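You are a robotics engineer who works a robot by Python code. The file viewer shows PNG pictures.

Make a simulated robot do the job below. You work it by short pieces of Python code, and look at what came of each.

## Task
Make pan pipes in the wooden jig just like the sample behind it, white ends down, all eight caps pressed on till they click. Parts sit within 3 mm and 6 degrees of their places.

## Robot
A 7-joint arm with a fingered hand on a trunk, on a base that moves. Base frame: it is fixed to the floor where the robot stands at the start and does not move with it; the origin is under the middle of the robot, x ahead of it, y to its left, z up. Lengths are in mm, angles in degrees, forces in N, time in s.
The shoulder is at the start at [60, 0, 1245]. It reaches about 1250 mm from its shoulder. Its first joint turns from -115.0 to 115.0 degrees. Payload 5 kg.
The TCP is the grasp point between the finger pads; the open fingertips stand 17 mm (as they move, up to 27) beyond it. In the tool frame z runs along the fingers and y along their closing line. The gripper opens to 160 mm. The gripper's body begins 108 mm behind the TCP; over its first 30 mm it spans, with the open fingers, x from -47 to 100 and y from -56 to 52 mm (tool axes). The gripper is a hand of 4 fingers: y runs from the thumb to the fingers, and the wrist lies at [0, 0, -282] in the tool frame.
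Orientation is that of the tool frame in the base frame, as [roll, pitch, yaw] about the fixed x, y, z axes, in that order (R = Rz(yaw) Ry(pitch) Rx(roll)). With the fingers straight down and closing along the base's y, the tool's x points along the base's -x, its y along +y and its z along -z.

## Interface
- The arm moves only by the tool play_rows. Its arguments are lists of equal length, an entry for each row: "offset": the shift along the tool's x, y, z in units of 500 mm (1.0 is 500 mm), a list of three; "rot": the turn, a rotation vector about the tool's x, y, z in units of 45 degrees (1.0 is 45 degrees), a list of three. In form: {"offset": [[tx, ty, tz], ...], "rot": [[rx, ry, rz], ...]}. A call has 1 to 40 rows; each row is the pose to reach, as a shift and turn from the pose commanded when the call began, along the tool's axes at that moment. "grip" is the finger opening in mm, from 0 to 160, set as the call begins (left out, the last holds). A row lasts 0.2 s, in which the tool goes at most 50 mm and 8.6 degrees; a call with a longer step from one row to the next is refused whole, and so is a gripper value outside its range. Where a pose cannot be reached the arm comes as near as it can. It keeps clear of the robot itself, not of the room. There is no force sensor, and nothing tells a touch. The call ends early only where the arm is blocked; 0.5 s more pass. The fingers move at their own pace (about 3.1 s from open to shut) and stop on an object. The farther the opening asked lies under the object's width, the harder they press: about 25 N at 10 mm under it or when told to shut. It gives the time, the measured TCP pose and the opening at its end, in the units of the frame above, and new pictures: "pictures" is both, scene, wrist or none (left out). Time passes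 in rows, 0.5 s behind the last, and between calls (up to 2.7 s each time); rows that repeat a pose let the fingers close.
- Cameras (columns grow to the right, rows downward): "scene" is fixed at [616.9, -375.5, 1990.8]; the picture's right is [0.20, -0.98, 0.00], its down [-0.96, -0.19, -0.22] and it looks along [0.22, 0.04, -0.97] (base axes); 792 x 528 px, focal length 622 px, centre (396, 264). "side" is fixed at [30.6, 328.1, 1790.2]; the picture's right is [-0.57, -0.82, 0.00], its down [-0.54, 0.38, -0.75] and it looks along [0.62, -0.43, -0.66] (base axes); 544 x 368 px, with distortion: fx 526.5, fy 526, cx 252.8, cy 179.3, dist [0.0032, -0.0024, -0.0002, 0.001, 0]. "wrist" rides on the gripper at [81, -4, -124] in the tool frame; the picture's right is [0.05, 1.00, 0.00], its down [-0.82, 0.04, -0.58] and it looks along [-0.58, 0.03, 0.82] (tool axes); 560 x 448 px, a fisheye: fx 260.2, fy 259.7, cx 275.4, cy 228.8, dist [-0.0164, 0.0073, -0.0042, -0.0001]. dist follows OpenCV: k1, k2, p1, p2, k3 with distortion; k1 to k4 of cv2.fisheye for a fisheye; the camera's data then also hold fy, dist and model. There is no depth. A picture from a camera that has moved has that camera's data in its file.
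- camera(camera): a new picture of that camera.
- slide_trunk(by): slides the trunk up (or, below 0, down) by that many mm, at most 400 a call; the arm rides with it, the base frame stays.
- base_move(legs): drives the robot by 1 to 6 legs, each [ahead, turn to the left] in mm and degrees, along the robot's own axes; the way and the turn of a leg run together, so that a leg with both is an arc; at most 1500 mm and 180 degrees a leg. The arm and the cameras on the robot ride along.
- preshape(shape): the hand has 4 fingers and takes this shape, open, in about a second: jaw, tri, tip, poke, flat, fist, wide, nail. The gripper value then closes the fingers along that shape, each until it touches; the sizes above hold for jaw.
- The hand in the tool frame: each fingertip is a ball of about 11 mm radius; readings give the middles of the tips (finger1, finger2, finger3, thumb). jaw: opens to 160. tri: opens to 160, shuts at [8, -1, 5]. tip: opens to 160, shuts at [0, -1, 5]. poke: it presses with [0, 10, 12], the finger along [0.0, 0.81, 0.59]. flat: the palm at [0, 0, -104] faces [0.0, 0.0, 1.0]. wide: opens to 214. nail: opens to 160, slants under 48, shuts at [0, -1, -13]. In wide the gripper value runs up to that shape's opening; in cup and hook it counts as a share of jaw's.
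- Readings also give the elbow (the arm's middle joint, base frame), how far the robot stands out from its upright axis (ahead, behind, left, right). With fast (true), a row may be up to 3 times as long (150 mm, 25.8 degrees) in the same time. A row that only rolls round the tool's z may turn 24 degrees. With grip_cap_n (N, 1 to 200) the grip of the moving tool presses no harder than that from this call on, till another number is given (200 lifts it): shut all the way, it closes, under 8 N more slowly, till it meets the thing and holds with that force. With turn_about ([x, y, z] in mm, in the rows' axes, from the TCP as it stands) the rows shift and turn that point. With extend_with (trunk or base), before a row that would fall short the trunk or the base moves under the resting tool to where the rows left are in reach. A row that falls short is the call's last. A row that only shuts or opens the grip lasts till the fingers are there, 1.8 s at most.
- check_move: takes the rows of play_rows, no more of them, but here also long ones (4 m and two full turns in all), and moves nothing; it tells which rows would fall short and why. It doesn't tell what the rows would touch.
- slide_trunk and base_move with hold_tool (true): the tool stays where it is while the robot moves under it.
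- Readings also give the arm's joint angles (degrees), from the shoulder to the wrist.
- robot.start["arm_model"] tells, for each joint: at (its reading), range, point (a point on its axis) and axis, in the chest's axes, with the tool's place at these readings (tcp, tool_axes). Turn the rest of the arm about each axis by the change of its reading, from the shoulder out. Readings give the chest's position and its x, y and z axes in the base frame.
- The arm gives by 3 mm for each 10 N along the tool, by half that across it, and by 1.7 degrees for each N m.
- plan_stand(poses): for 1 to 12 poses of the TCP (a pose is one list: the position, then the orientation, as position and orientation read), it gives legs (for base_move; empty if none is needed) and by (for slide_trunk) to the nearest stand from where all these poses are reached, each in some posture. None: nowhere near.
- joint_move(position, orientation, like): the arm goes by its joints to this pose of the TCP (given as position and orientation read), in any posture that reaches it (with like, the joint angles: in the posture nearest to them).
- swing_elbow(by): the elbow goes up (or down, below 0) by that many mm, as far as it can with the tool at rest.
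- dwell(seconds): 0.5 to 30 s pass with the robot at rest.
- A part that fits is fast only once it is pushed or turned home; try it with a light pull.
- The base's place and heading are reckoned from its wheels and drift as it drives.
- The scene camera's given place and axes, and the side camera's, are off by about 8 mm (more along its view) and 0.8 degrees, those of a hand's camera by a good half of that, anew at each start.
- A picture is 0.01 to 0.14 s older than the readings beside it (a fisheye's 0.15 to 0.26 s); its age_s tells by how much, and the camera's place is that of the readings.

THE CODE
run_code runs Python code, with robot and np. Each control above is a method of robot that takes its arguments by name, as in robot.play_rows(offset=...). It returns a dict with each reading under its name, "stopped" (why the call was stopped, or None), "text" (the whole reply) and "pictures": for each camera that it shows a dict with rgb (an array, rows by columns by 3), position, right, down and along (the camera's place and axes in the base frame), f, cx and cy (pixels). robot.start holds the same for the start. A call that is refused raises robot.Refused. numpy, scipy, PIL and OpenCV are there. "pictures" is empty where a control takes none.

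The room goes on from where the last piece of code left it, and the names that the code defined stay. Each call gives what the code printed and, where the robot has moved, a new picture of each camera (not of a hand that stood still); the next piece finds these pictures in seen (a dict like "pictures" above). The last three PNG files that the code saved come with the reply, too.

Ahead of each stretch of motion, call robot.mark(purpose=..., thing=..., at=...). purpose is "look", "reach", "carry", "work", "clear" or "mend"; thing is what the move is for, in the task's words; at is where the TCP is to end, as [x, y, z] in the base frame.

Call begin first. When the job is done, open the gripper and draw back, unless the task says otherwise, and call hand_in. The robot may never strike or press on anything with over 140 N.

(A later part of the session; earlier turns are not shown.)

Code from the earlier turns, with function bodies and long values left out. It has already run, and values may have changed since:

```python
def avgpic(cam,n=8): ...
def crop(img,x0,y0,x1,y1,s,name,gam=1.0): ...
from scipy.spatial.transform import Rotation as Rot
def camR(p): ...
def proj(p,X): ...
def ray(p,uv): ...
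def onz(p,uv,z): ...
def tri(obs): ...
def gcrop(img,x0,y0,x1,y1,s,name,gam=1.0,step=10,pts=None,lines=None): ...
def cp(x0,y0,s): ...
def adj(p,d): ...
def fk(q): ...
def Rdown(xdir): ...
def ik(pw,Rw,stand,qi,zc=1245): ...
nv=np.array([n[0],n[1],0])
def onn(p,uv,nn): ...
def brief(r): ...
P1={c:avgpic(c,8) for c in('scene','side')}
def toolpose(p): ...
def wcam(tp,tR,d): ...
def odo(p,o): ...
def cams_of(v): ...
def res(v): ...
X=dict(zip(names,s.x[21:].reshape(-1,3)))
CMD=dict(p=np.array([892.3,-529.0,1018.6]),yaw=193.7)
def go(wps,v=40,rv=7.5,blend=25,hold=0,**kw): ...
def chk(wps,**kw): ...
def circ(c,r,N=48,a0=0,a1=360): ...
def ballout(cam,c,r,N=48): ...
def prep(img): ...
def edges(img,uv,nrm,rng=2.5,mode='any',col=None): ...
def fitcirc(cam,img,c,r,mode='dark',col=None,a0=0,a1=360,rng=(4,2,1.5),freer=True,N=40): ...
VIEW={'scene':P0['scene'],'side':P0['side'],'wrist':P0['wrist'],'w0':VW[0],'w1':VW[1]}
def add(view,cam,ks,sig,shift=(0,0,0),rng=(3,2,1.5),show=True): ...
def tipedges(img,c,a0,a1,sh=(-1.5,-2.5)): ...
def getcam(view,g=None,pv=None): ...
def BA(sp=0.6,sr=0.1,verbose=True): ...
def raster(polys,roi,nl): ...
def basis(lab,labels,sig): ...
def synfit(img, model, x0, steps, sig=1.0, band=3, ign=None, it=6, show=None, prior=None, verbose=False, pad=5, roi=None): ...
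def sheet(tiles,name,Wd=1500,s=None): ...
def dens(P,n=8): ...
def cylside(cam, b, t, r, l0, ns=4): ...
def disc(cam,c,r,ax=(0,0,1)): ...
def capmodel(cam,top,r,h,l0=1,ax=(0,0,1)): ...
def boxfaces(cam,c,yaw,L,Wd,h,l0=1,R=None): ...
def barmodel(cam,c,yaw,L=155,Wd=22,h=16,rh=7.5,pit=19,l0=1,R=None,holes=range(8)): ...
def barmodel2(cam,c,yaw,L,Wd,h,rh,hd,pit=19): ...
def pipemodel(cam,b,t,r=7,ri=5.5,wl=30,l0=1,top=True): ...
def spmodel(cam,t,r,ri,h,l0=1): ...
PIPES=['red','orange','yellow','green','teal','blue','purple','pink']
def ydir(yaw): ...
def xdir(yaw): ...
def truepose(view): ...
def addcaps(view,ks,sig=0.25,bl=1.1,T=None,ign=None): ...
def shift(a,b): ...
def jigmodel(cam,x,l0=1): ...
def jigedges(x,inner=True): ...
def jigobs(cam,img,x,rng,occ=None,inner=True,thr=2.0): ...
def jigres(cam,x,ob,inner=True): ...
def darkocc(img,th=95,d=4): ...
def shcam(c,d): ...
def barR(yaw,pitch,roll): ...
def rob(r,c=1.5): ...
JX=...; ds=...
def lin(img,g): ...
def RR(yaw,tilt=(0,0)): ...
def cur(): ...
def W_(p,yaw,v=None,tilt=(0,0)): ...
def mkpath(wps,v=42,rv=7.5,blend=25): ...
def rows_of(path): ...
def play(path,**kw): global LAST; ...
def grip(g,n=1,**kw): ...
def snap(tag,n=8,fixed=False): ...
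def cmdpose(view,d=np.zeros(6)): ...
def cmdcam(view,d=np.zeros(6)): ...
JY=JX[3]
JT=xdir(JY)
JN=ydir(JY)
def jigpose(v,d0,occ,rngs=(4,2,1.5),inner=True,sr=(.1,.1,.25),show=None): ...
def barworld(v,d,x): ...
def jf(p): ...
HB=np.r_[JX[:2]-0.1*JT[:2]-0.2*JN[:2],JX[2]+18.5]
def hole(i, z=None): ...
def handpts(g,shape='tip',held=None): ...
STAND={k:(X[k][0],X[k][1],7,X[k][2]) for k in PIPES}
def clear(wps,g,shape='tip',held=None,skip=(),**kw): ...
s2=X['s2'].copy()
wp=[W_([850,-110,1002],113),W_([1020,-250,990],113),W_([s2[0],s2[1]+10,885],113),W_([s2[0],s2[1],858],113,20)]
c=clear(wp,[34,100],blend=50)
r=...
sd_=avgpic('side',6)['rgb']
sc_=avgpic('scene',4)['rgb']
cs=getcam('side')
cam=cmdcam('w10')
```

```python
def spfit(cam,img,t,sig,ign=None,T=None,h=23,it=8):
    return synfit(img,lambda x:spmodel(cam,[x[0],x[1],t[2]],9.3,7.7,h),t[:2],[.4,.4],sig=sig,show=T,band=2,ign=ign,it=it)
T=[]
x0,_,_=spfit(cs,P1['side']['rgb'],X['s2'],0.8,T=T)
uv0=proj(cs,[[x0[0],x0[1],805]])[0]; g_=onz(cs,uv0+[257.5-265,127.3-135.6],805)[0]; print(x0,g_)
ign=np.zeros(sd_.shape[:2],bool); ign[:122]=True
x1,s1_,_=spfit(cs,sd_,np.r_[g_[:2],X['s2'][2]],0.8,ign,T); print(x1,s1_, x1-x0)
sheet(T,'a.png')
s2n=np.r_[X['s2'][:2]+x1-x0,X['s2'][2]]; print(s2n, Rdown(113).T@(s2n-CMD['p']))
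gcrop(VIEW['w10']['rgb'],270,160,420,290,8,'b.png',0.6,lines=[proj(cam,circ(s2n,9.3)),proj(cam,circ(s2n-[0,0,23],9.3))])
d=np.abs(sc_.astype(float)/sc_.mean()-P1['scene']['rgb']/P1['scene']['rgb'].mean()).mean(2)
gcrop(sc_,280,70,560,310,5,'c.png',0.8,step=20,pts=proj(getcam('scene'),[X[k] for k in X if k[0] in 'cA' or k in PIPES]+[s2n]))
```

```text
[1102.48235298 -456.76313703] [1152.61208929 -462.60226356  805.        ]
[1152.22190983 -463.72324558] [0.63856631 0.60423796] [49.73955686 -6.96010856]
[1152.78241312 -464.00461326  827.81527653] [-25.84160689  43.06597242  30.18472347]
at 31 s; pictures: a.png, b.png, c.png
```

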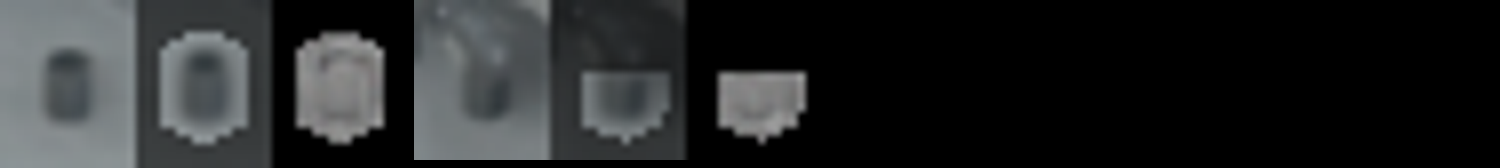

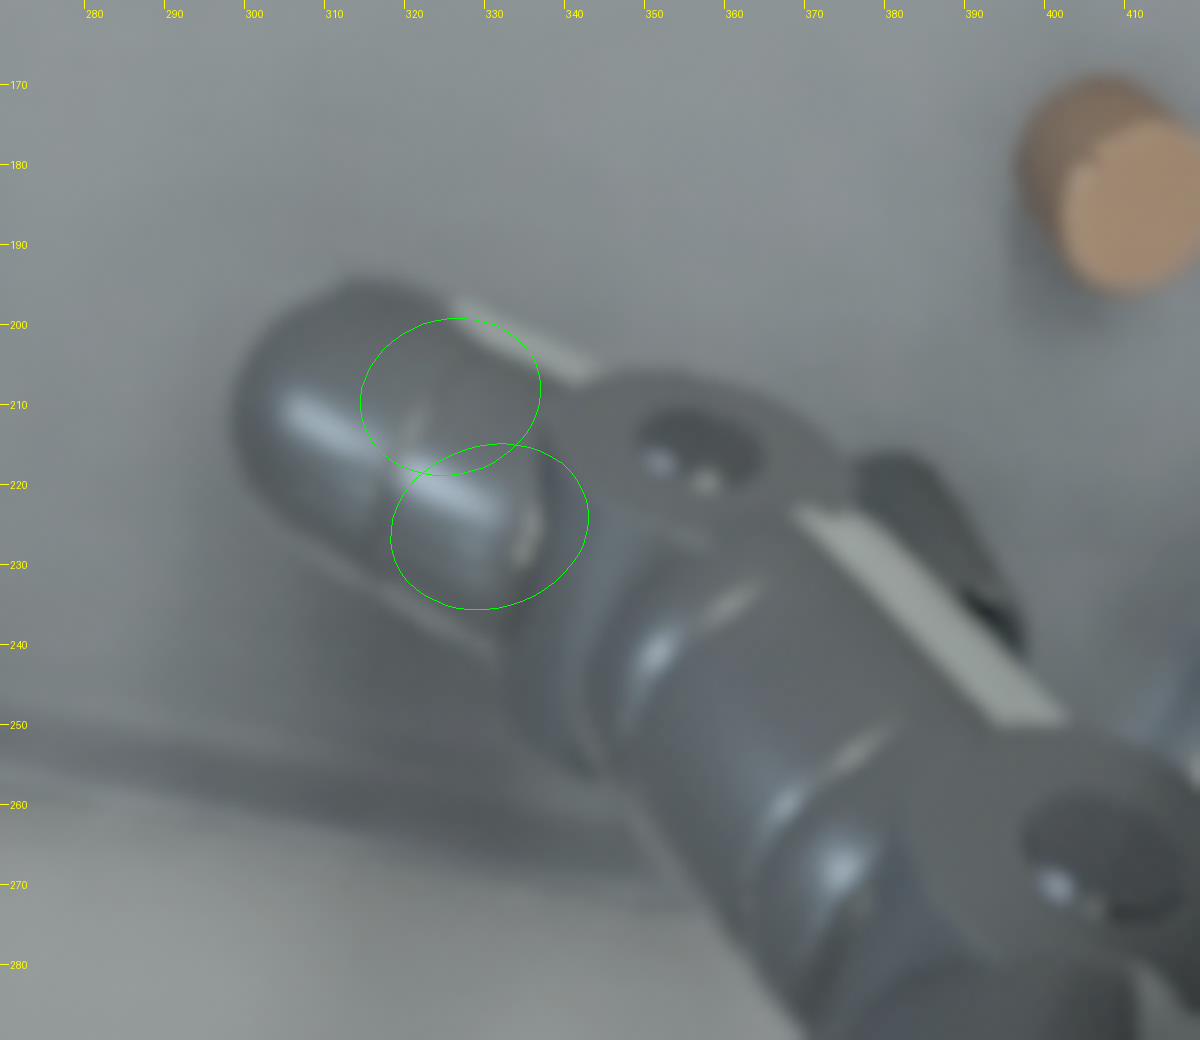

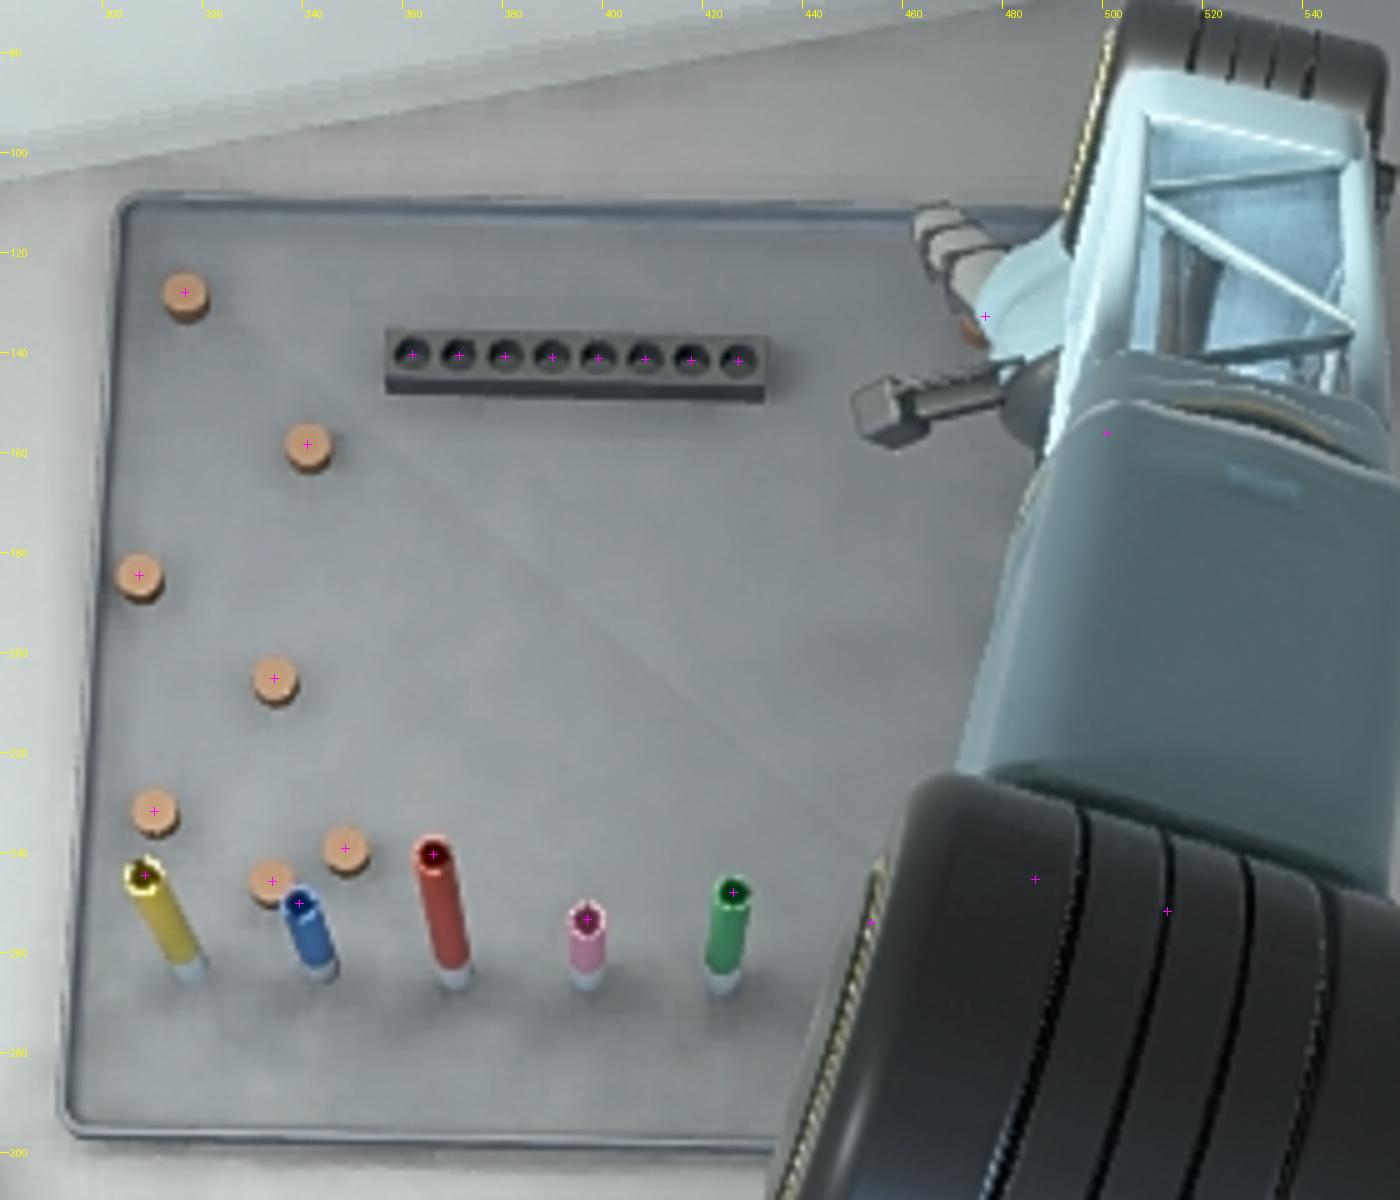

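```python
X['s2n']=s2n
STAND['s1']=(X['s1'][0],X['s1'][1],9.3,828)
wp=[W_([s2n[0],s2n[1],856],150,25)]
clear(wp,34)
robot.mark(purpose='reach',thing='spacer',at=[s2n[0],s2n[1],826])
r=go(wp,hold=2)
v=snap('over s2 again'); cam=cmdcam(v)
gcrop(VIEW[v]['rgb'],190,120,370,300,7,'a.png',0.6,lines=[proj(cam,circ(s2n,9.3)),proj(cam,circ(s2n-[0,0,23],9.3))])
T=[]
x,sd,rms=synfit(lin(VIEW[v]['rgb'],1.3),lambda x:spmodel(cam,[x[0],x[1],s2n[2]],x[2],x[3],x[4]),[s2n[0],s2n[1],9.3,7.7,23],[.3,.3,.2,.2,.5],sig=1,show=T,band=3,it=12); print(x.round(2),sd.round(2),rms)
sheet(T,'b.png')
```

```text
clearance {'s1': 26, 'teal': 75, 'wall': 78, 'orange': 86}
t 32.8 cmd [1152.8 -464.   856.   150.     0.     0. ] err [1.7 2.8 0.9] [ 0.1  0.2 -0.2] gap 33.2 rows 8 
view w11 over s2 again cam-tcp minus cmd [-0.04  1.26 -0.41] rot [ 0.1   0.36 -0.2 ]
[1151.89 -463.61    9.27    7.72   23.69] [0.09 0.07 0.08 0.08 0.32] 1.8154407698068757
at 33 s; pictures: scene, wrist, side, a.png, b.png
```

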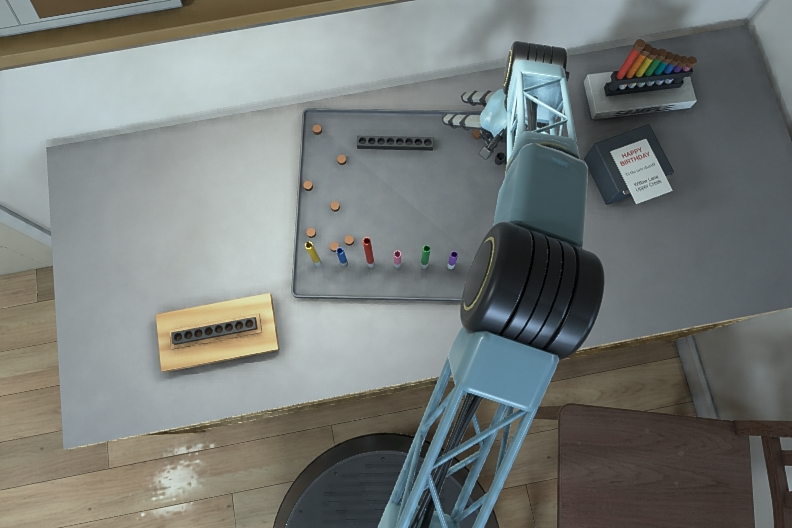

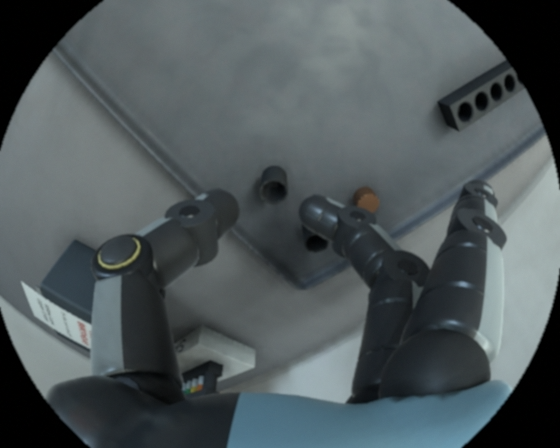

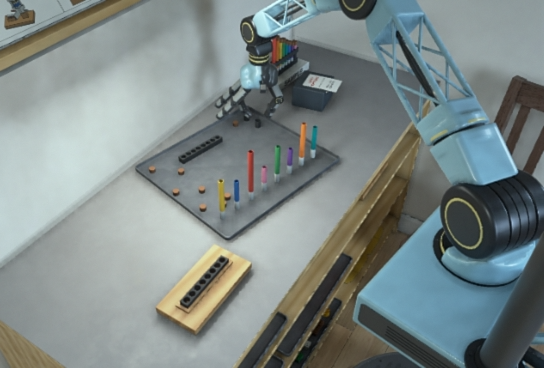

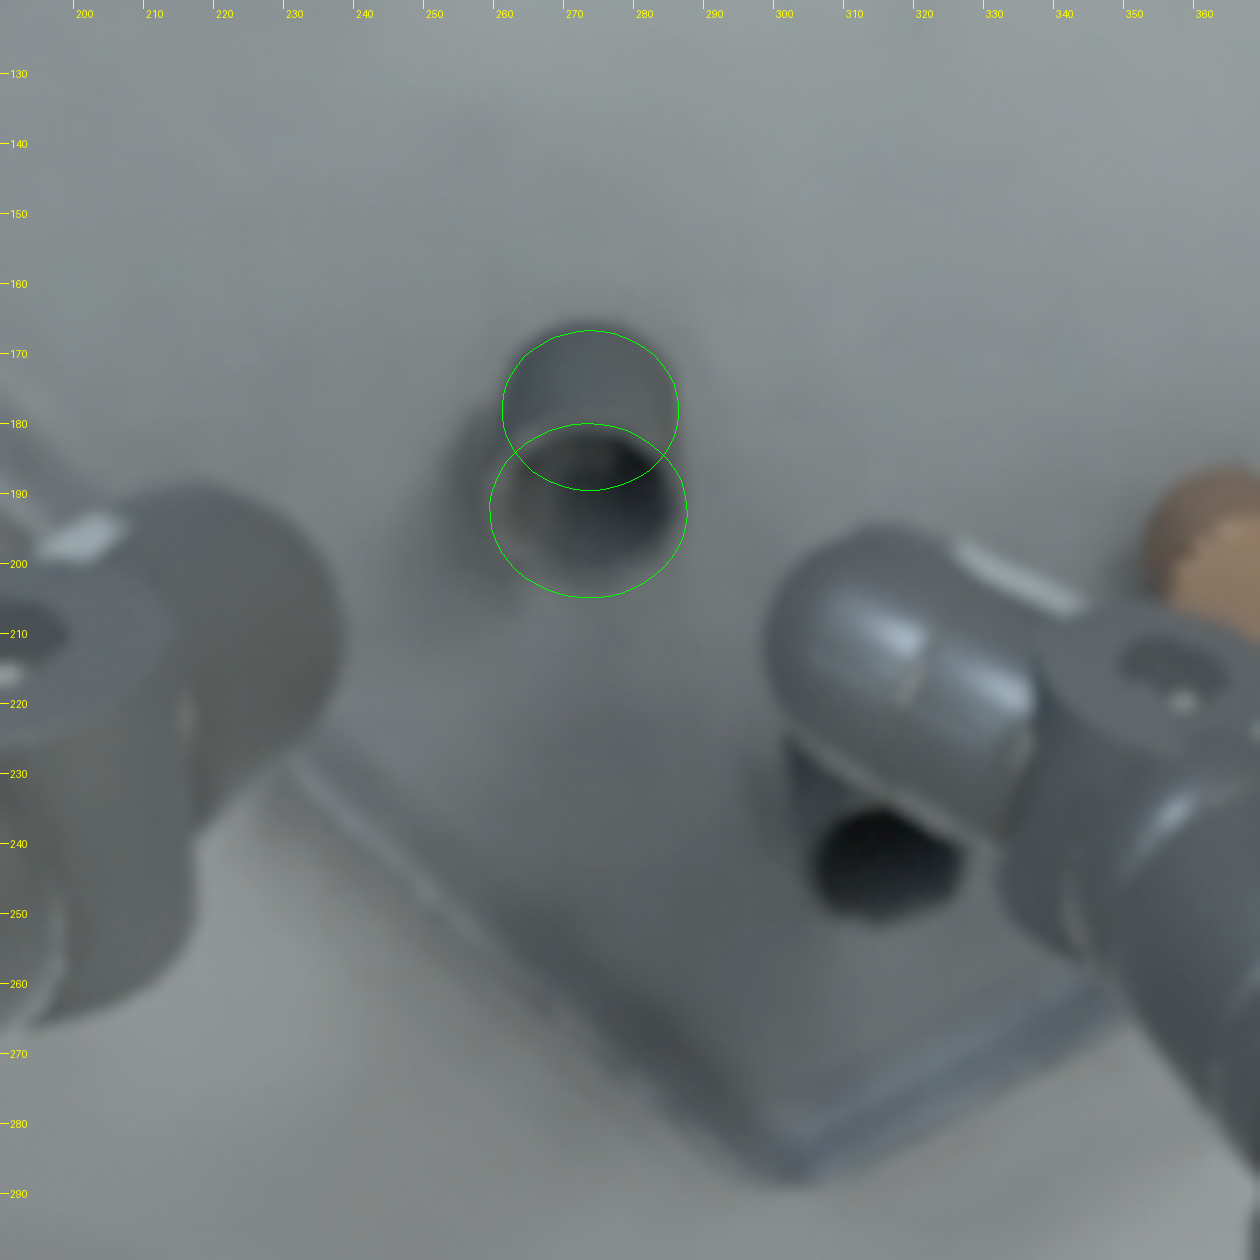

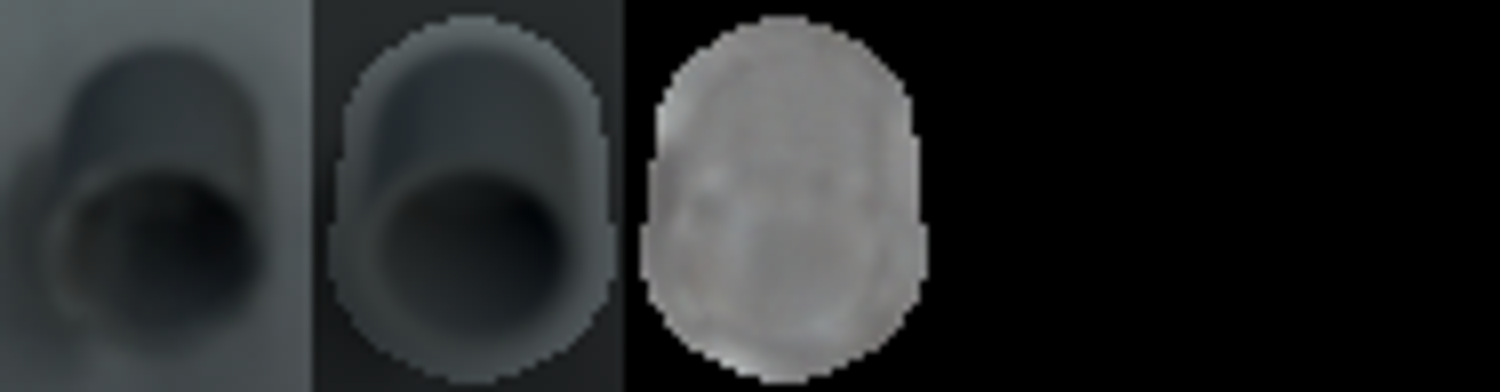

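```python
PIN=np.array([0,-1.25,5.1]); ROLL=-3.1
def ptilt(yaw): return (ROLL*xdir(yaw))[:2]
def PW(p,yaw,v=None,tilt=None):   # waypoint that puts the pinch point at p
    tl=ptilt(yaw) if tilt is None else np.asarray(tilt); return W_(np.asarray(p,float)-RR(yaw,tl)@PIN,yaw,v,tl)
g=np.array([x[0],x[1],821.5])
go([PW(g+[0,0,14],150,16),PW(g,150,8)],grip=28,hold=1)
v=snap('at s2'); cam=cmdcam(v); T=[]
ign=np.zeros((448,560),bool); ign[186:250,:250]=True; ign[186:250,294:]=True
x,sd,rms=synfit(lin(VIEW[v]['rgb'],1.3),lambda x:spmodel(cam,[x[0],x[1],s2n[2]],9.27,7.72,23.5),g[:2],[.3,.3],sig=1,show=T,band=3,it=12,ign=ign); print(x.round(2),sd.round(2),rms,'offset in tool',(Rdown(150).T@np.r_[x-g[:2],0]).round(2))
if np.linalg.norm(x-g[:2])<1.2:
    r=grip(0,3,grip_cap_n=12); print(r['fingertips'])
    v2=snap('grip s2'); gcrop(VIEW[v2]['rgb'],210,160,330,260,9,'b.png',0.55)
gcrop(VIEW[v]['rgb'],210,160,330,260,9,'a.png',0.55)
```

```text
t 34.1 cmd [1152.4 -462.8  826.7  150.     2.7   -1.5] err [1.3 2.6 2.3] [-0.1  0.2 -0.2] gap 27.0 rows 4 
view w12 at s2 cam-tcp minus cmd [0.48 3.78 0.72] rot [-0.13  0.14 -0.08]
[1151.91 -464.87] [0.04 0.04] 1.7653290742437582 offset in tool [-0.65 -1.08 -0.  ]
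at 34 s; pictures: scene, wrist, side, a.png
```

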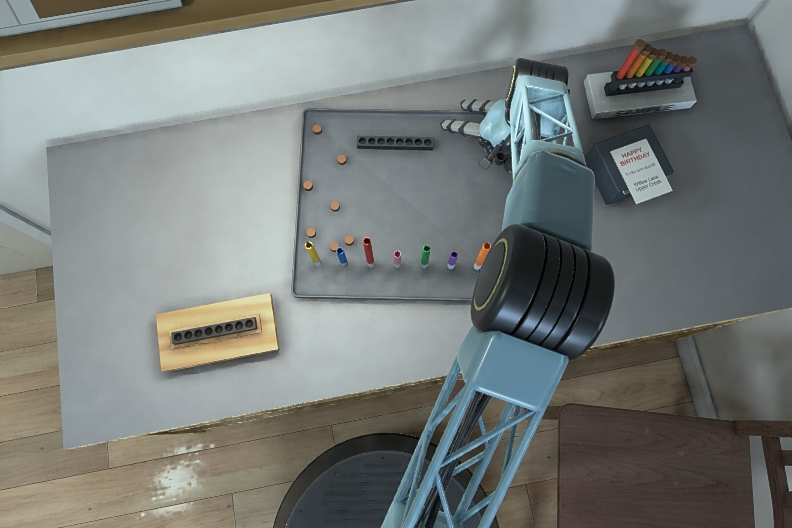

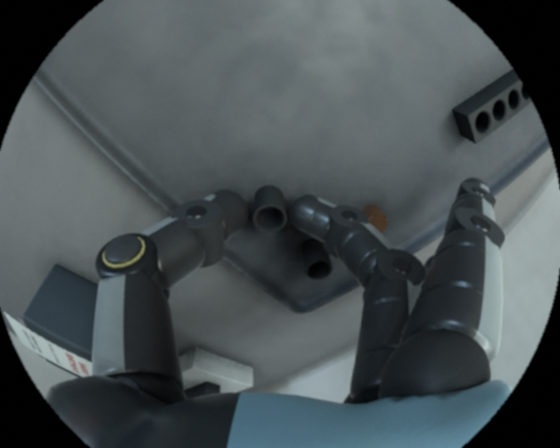

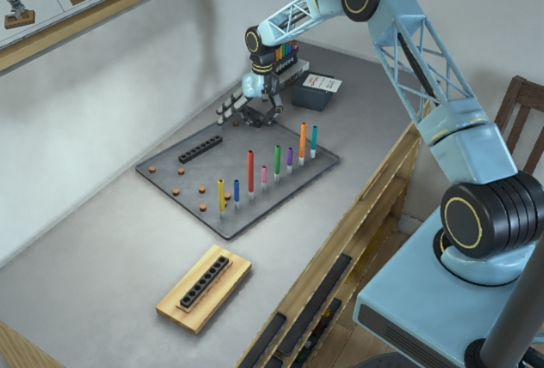

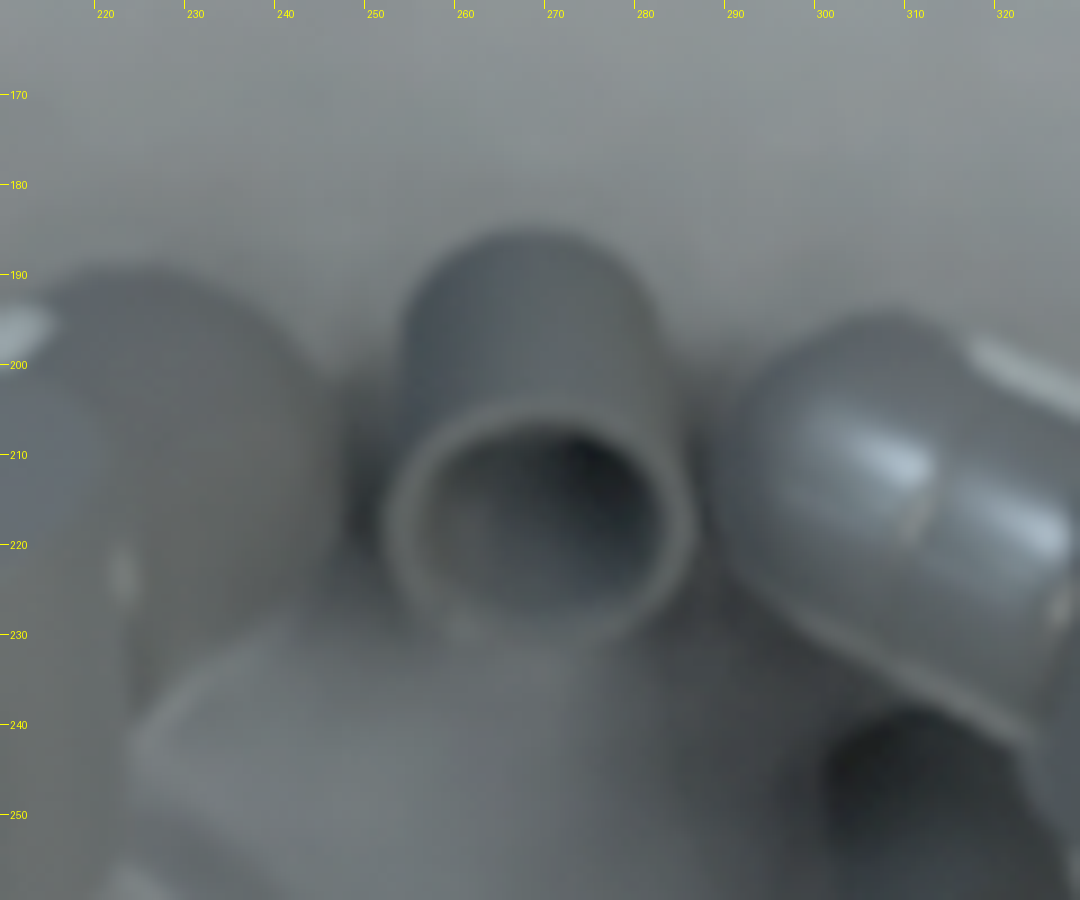

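```python
PIN=np.array([0,-2.4,5.1])
r=grip(0,3,grip_cap_n=12); print(r['fingertips'])
v=snap('grip s2'); gcrop(VIEW[v]['rgb'],210,160,330,260,9,'a.png',0.55)
def axis(a,b): return Rot.from_rotvec(np.radians([a,b,0])).apply([0,0,1.])
def spmodel2(cam,t,ax,r=9.27,ri=7.72,h=23.5,l0=1):
    t=np.asarray(t,float); d=disc(cam,t,ri,ax); return cylside(cam,t-ax*h,t,r,l0+3)+[(disc(cam,t,r,ax),l0),(d,l0+1),(disc(cam,t-ax*h,ri,ax),l0+2,d)]
def pinchp(): return CMD['p']+RR(CMD['yaw'],CMD['tilt'])@PIN
def spinhand(v,above=6.3,T=None,x0=(0,0,0,0),ign=None):
    cam=cmdcam(v); tp,tR=cmdpose(v); pp=tp+tR@PIN
    if ign is None: ign=np.zeros((448,560),bool); ign[192:250,:255]=True; ign[195:250,283:]=True
    x,sd,rms=synfit(lin(VIEW[v]['rgb'],1.3),lambda x:spmodel2(cam,pp+[x[0],x[1],above],axis(x[2],x[3])),x0,[.3,.3,1,1],sig=1,show=T,band=3,it=12,ign=ign)
    top=pp+[x[0],x[1],above]; ax=axis(x[2],x[3]); M=Rdown(VIEW[v]['cmd'][1]).T
    print('top',(M@(top-pp)).round(2),'bottom',(M@(top-ax*23.5-pp)).round(2),sd.round(2),round(rms,1)); return tR.T@(top-tp),tR.T@ax
T=[]; spinhand(v,T=T)
print(r['finger_gap'])
if 14<r['finger_gap']<21:
    h7=hole(7); dj=np.array([1.4,-0.9,0.4])
    hov=np.r_[h7[:2],h7[2]+17+14]-dj
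    wp=[W_(CMD['p']+[0,0,45],150,25,CMD['tilt']),PW([1030,-280,992],130),PW([850,-150,1003],JY),PW(hov+[10,-5,60],JY),PW(hov,JY,16)]
    if clear(wp,18,blend=50)>12:
        robot.mark(purpose='carry',thing='spacer',at=(hov-[0,0,9]).tolist())
        r=go(wp,blend=50,hold=2); v=snap('s2 over hole 7',fixed=True); spinhand(v,T=T)
        gcrop(VIEW[v]['rgb'],210,130,330,260,9,'b.png',0.55,lines=[proj(cmdcam(v,np.r_[dj,0,0,0]),circ(hole(i),7.55)) for i in (5,6,7)])
sheet(T,'c.png')
```

```text
t 35.7 cmd [1152.4 -462.8  826.7  150.     2.7   -1.5] err [1.2 2.6 2.4] [-0.1  0.2 -0.2] gap 14.5 rows 3 
[[30.3, 109.3, -2.5], [-0.3, 17.0, 6.0], [-30.3, 109.8, -3.0], [0.1, -19.1, 3.4]]
view w13 grip s2 cam-tcp minus cmd [0.46 3.78 0.71] rot [-0.13  0.15 -0.07]
top [-1.76 -0.23 -6.3 ] bottom [-1.46  0.07 17.2 ] [0.04 0.03 0.16 0.15] 1.2
14.5
clearance {'s1': 20, 'red': 26, 'shelf': 40, 'yellow': 46}
t 40.6 cmd [717.9 -60.1 878.4 113.1   1.2  -2.9] err [0.4 2.3 1.5] [-0.   0.1 -0.1] gap 13.9 rows 24 
view w14 s2 over hole 7 cam-tcp minus cmd [-0.07  2.79  0.67] rot [-0.1   0.26  0.12]
top [-1.83  0.29 -6.3 ] bottom [-2.18  0.22 17.2 ] [0.04 0.03 0.15 0.23] 2.7
at 41 s; pictures: scene, wrist, side, a.png, b.png, c.png
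```

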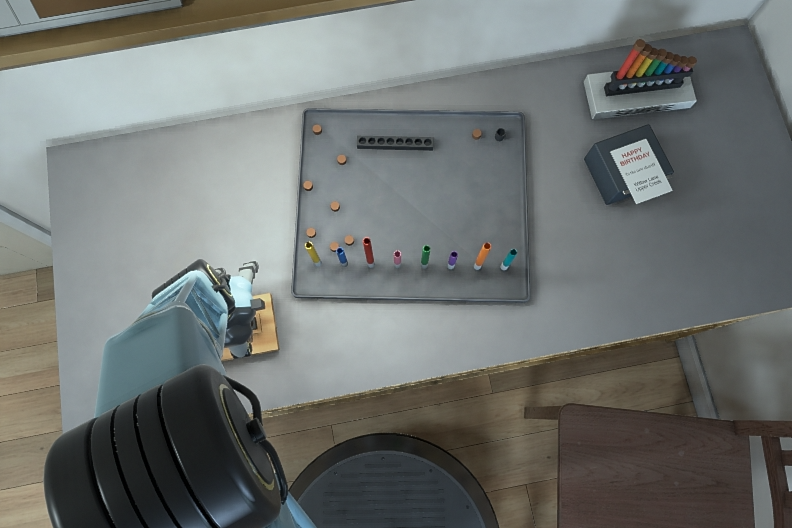

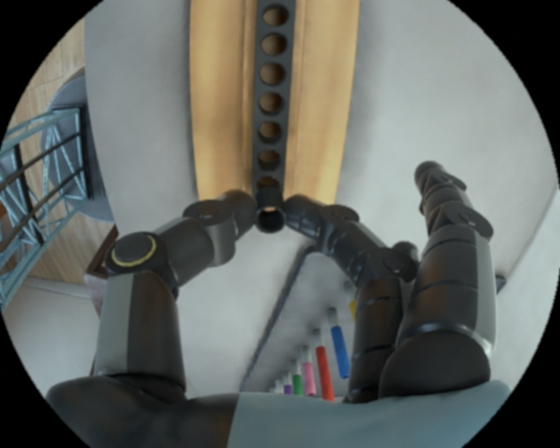

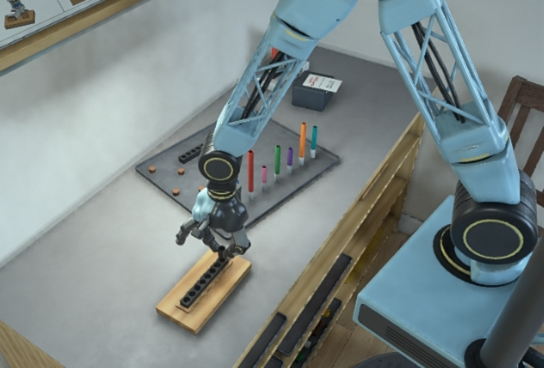

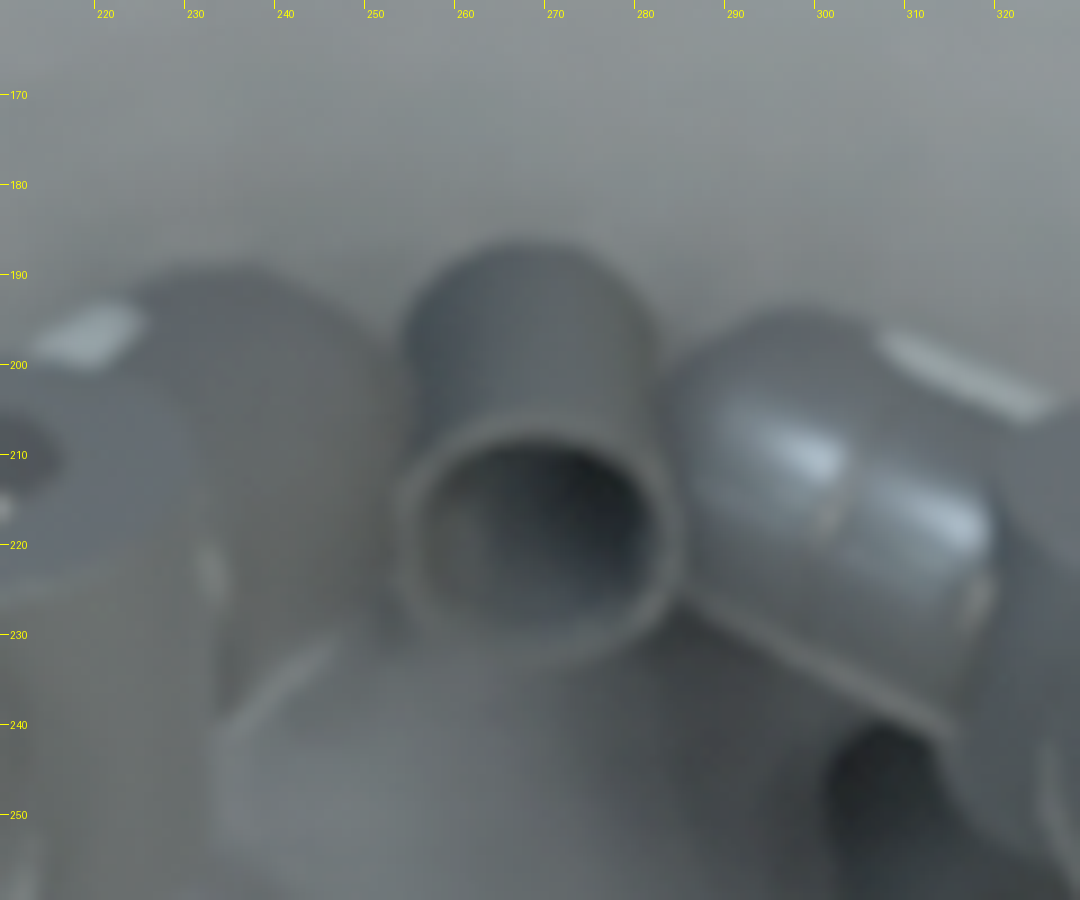

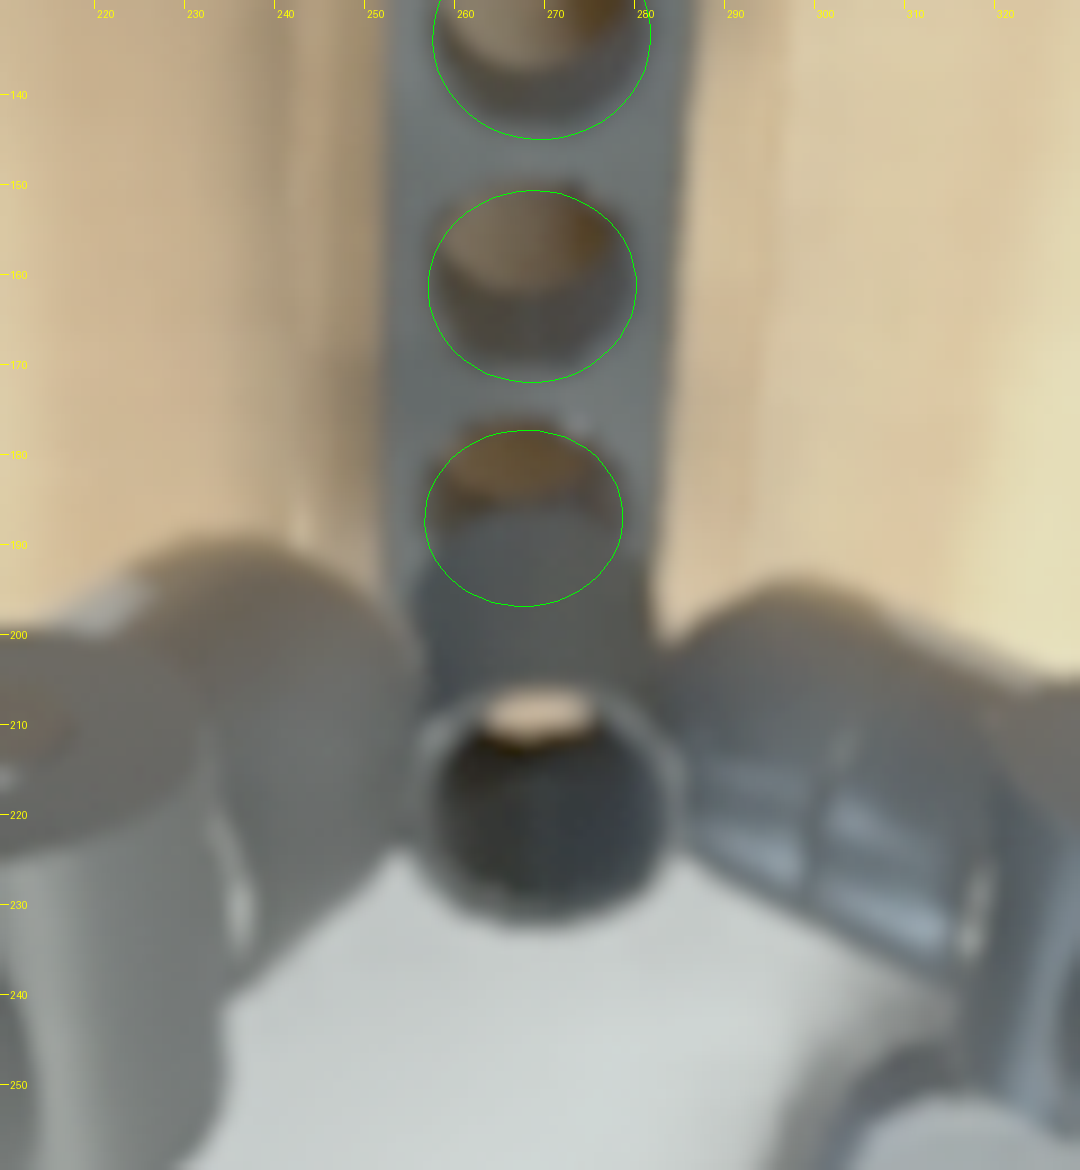

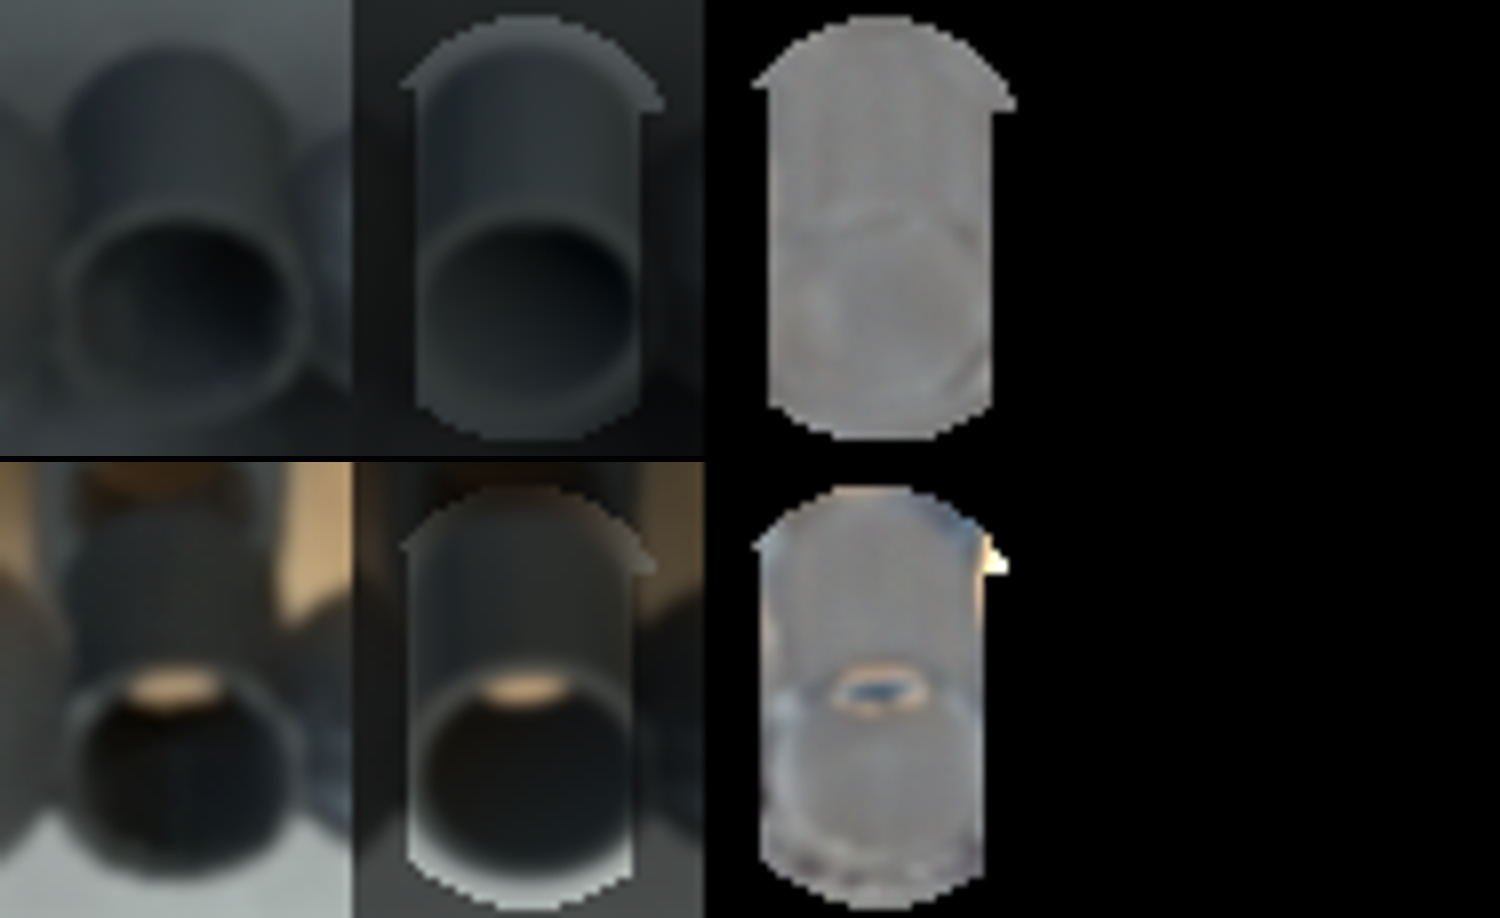

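```python
def barpose(v,c,d0,ign,holes=range(8),T=None,yaw=None,gm=1.2,prior=(3,3,2,.4)):
    # view offset (x,y,z,yaw) from a bar whose top centre is c; holes numbered 0 = red end
    yaw=JY if yaw is None else yaw; cam=cmdcam(v); tp=cmdpose(v)[0]
    def m(x): return barmodel(cmdcam(v,np.r_[x[:3],0,0,x[3]]),c,yaw,156.6,21.75,17.2,7.58,19,holes=[7-i for i in holes])
    x,sd,rms=synfit(lin(VIEW[v]['rgb'],gm),m,np.r_[d0[:3],d0[5]],[.25,.25,.4,.2],sig=1,band=2,ign=ign,it=10,show=T,prior=prior)
    print(v,'view offset',x.round(2),'in t,n',(x[:3]@JT).round(2),(x[:3]@JN).round(2),'sd',sd.round(2),round(rms,1)); return np.r_[x[:3],0,0,x[3]]
ign=np.zeros((448,560),bool); ign[183:]=True; ign[:3]=True; T=[]
d14=barpose('w14',HB,np.r_[dj,0,0,0],ign,T=T)
cam=cmdcam('w14',d14)
for i in range(1,7):
    f=fitcirc(cam,VIEW['w14']['rgb'],hole(i),7.55,'any',rng=(1.5,1)); print(i,((f['c']-hole(i))@JT).round(2),((f['c']-hole(i))@JN).round(2),round(f['r'],2))
occ=darkocc(VIEW['w14']['rgb'],85); occ[:,250:297]=True; print('jig',jigpose('w14',d14,occ,rngs=(2,1.5)).round(2))
sheet(T,'a.png',s=5)
top_t,ax_t=spinhand('w13')
tp,tR=cmdpose('w14',d14); bot=tp+tR@(top_t-23.5*ax_t); e=bot-hole(7); print('bottom rel hole',(e@JT).round(2),(e@JN).round(2),e[2].round(2))
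```

```text
w14 view offset [ 1.69 -1.3   1.53  0.19] in t,n -1.86 1.05 sd [0.04 0.03 0.11 0.03] 3.7
1 0.02 -0.12 7.36
2 0.1 0.02 7.31
3 -0.46 0.12 7.51
4 -0.23 -0.1 7.71
5 0.0 -0.19 7.67
6 0.08 0.05 7.53
jig [ 0.76  0.34  1.47 -0.06  0.11 -0.01]
top [-1.76 -0.23 -6.3 ] bottom [-1.46  0.07 17.2 ] [0.04 0.03 0.16 0.15] 1.2
bottom rel hole -1.95 0.18 14.94
at 41 s; pictures: a.png
```

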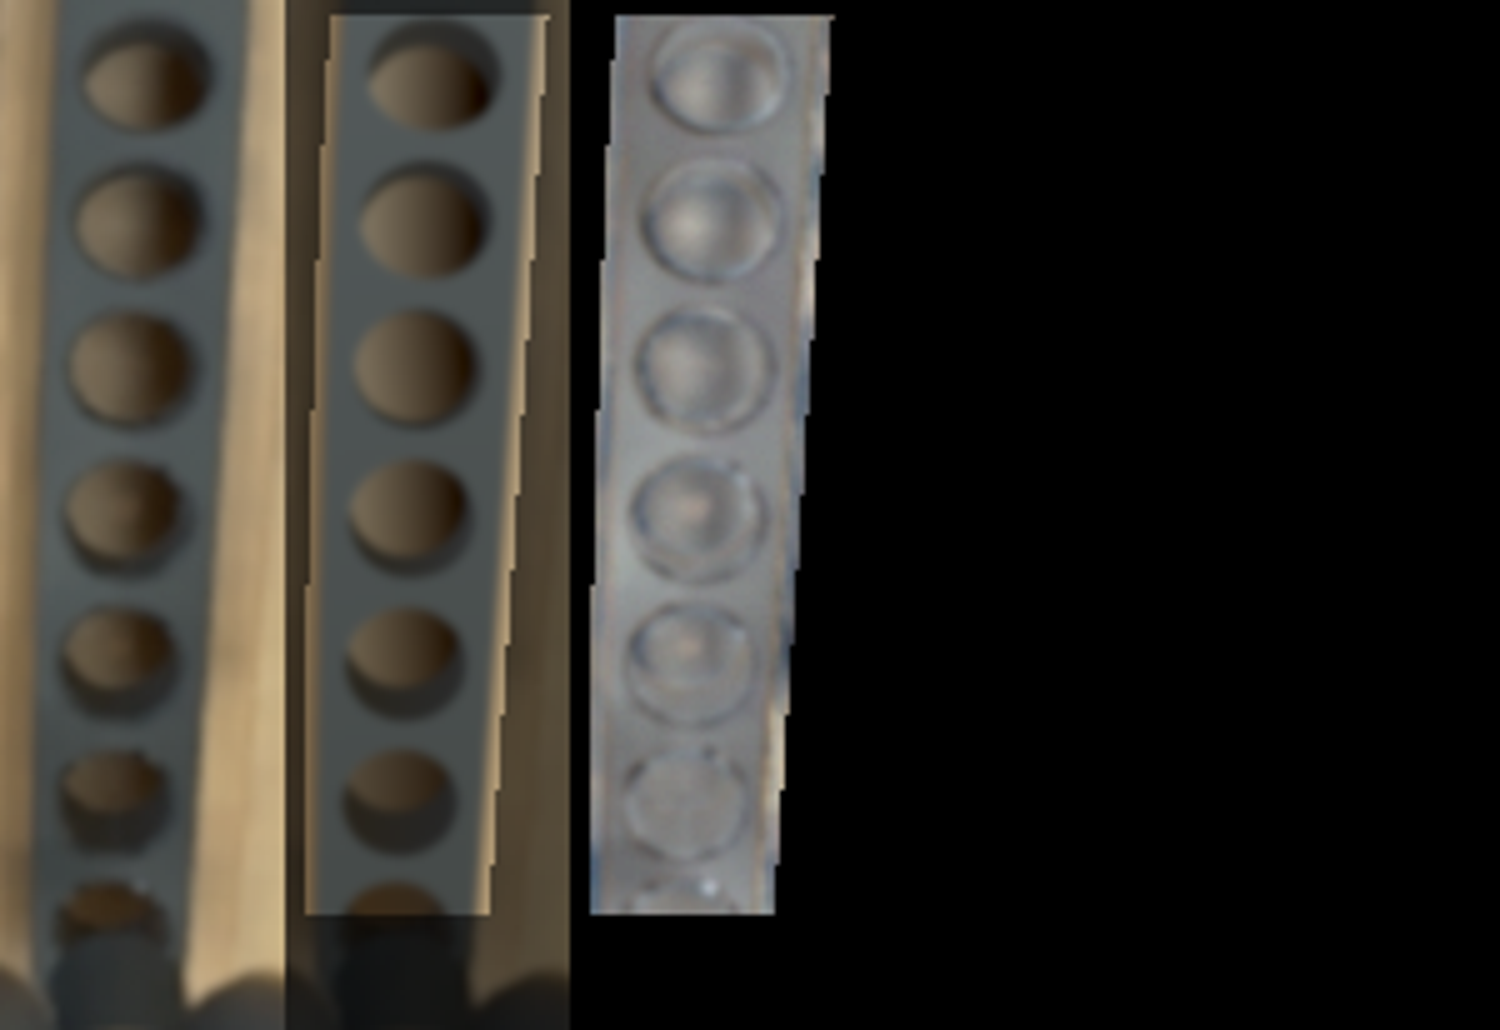

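```python
tgt=CMD['p']+1.7*JT-0.25*JN+[0,0,-15.5]; tl=CMD['tilt'].copy()
go([W_(tgt+[0,0,5],JY,8,tl),W_(tgt,JY,3,tl)],hold=2)
v=snap('s2 on hole 7',fixed=True); T=[]
ign=np.zeros((448,560),bool); ign[186:]=True; ign[:3]=True
d15=barpose(v,HB,d14,ign,T=T)
def sp_on_bar(v,d,i,T=None,ign=None,x0=(0,0,0,0),free=True):
    cam=cmdcam(v,d); b0=hole(i)
    if ign is None: ign=np.zeros((448,560),bool); ign[192:250,:255]=True; ign[195:250,283:]=True
    def m(x):
        b=b0+x[0]*JT+x[1]*JN; t=b+x[2]*JT+x[3]*JN+[0,0,SH]; ax=(t-b)/np.linalg.norm(t-b)
        return barmodel(cam,HB,JY,156.6,21.75,17.2,7.58,19,l0=20,holes=[7-j for j in range(8) if j!=i])+spmodel2(cam,t,ax,h=SH)
    uv=proj(cam,[b0,b0+[0,0,SH]]); roi=(int(uv[:,0].min())-24,int(uv[:,1].min())-22,int(uv[:,0].max())+24,int(uv[:,1].max())+22)
    x,sd,rms=synfit(lin(VIEW[v]['rgb'],1.2),m,x0,[.3,.3,.3,.3],sig=1,show=T,band=3,it=10,ign=ign,roi=roi,prior=[3,3,2,2] if free else [3,3,.01,.01])
    print('spacer foot t,n',x[:2].round(2),'top',(x[:2]+x[2:]).round(2),sd.round(2),round(rms,1)); return x
SH=23.5
sp_on_bar(v,d15,7,T); sp_on_bar(v,d15,7,free=False)
sheet(T,'a.png',s=5)
cam=cmdcam(v,d15)
gcrop(VIEW[v]['rgb'],230,150,310,245,12,'b.png',0.55,lines=[proj(cam,circ(hole(6),7.55)),proj(cam,circ(hole(7),9.27)),proj(cam,circ(hole(7)+[0,0,SH],9.27)),proj(cam,circ(hole(7)+[0,0,SH],7.7))])
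c2=shcam(getcam('side'),ds)
gcrop(VIEW[v]['side'],195,235,250,285,16,'c.png',0.6,lines=[proj(c2,circ(hole(6),7.55)),proj(c2,circ(hole(7),9.27)),proj(c2,circ(hole(7)+[0,0,SH],9.27))])
```

```text
t 41.9 cmd [717.  -58.7 862.9 113.1   1.2  -2.9] err [-0.3  1.6  1.3] [ 0.1  0.1 -0.1] gap 13.6 rows 5 
view w15 s2 on hole 7 cam-tcp minus cmd [ 0.43  2.47 -0.04] rot [-0.04  0.18  0.14]
w15 view offset [ 0.61 -0.95  0.85  0.14] in t,n -1.11 0.19 sd [0.04 0.03 0.11 0.03] 4.2
spacer foot t,n [ 0.94 -0.71] top [ 0.74 -0.7 ] [0.1  0.11 0.12 0.13] 2.3
spacer foot t,n [ 0.75 -0.69] top [ 0.75 -0.69] [0.03 0.03 0.01 0.01] 2.3
at 42 s; pictures: scene, wrist, side, a.png, b.png, c.png
```

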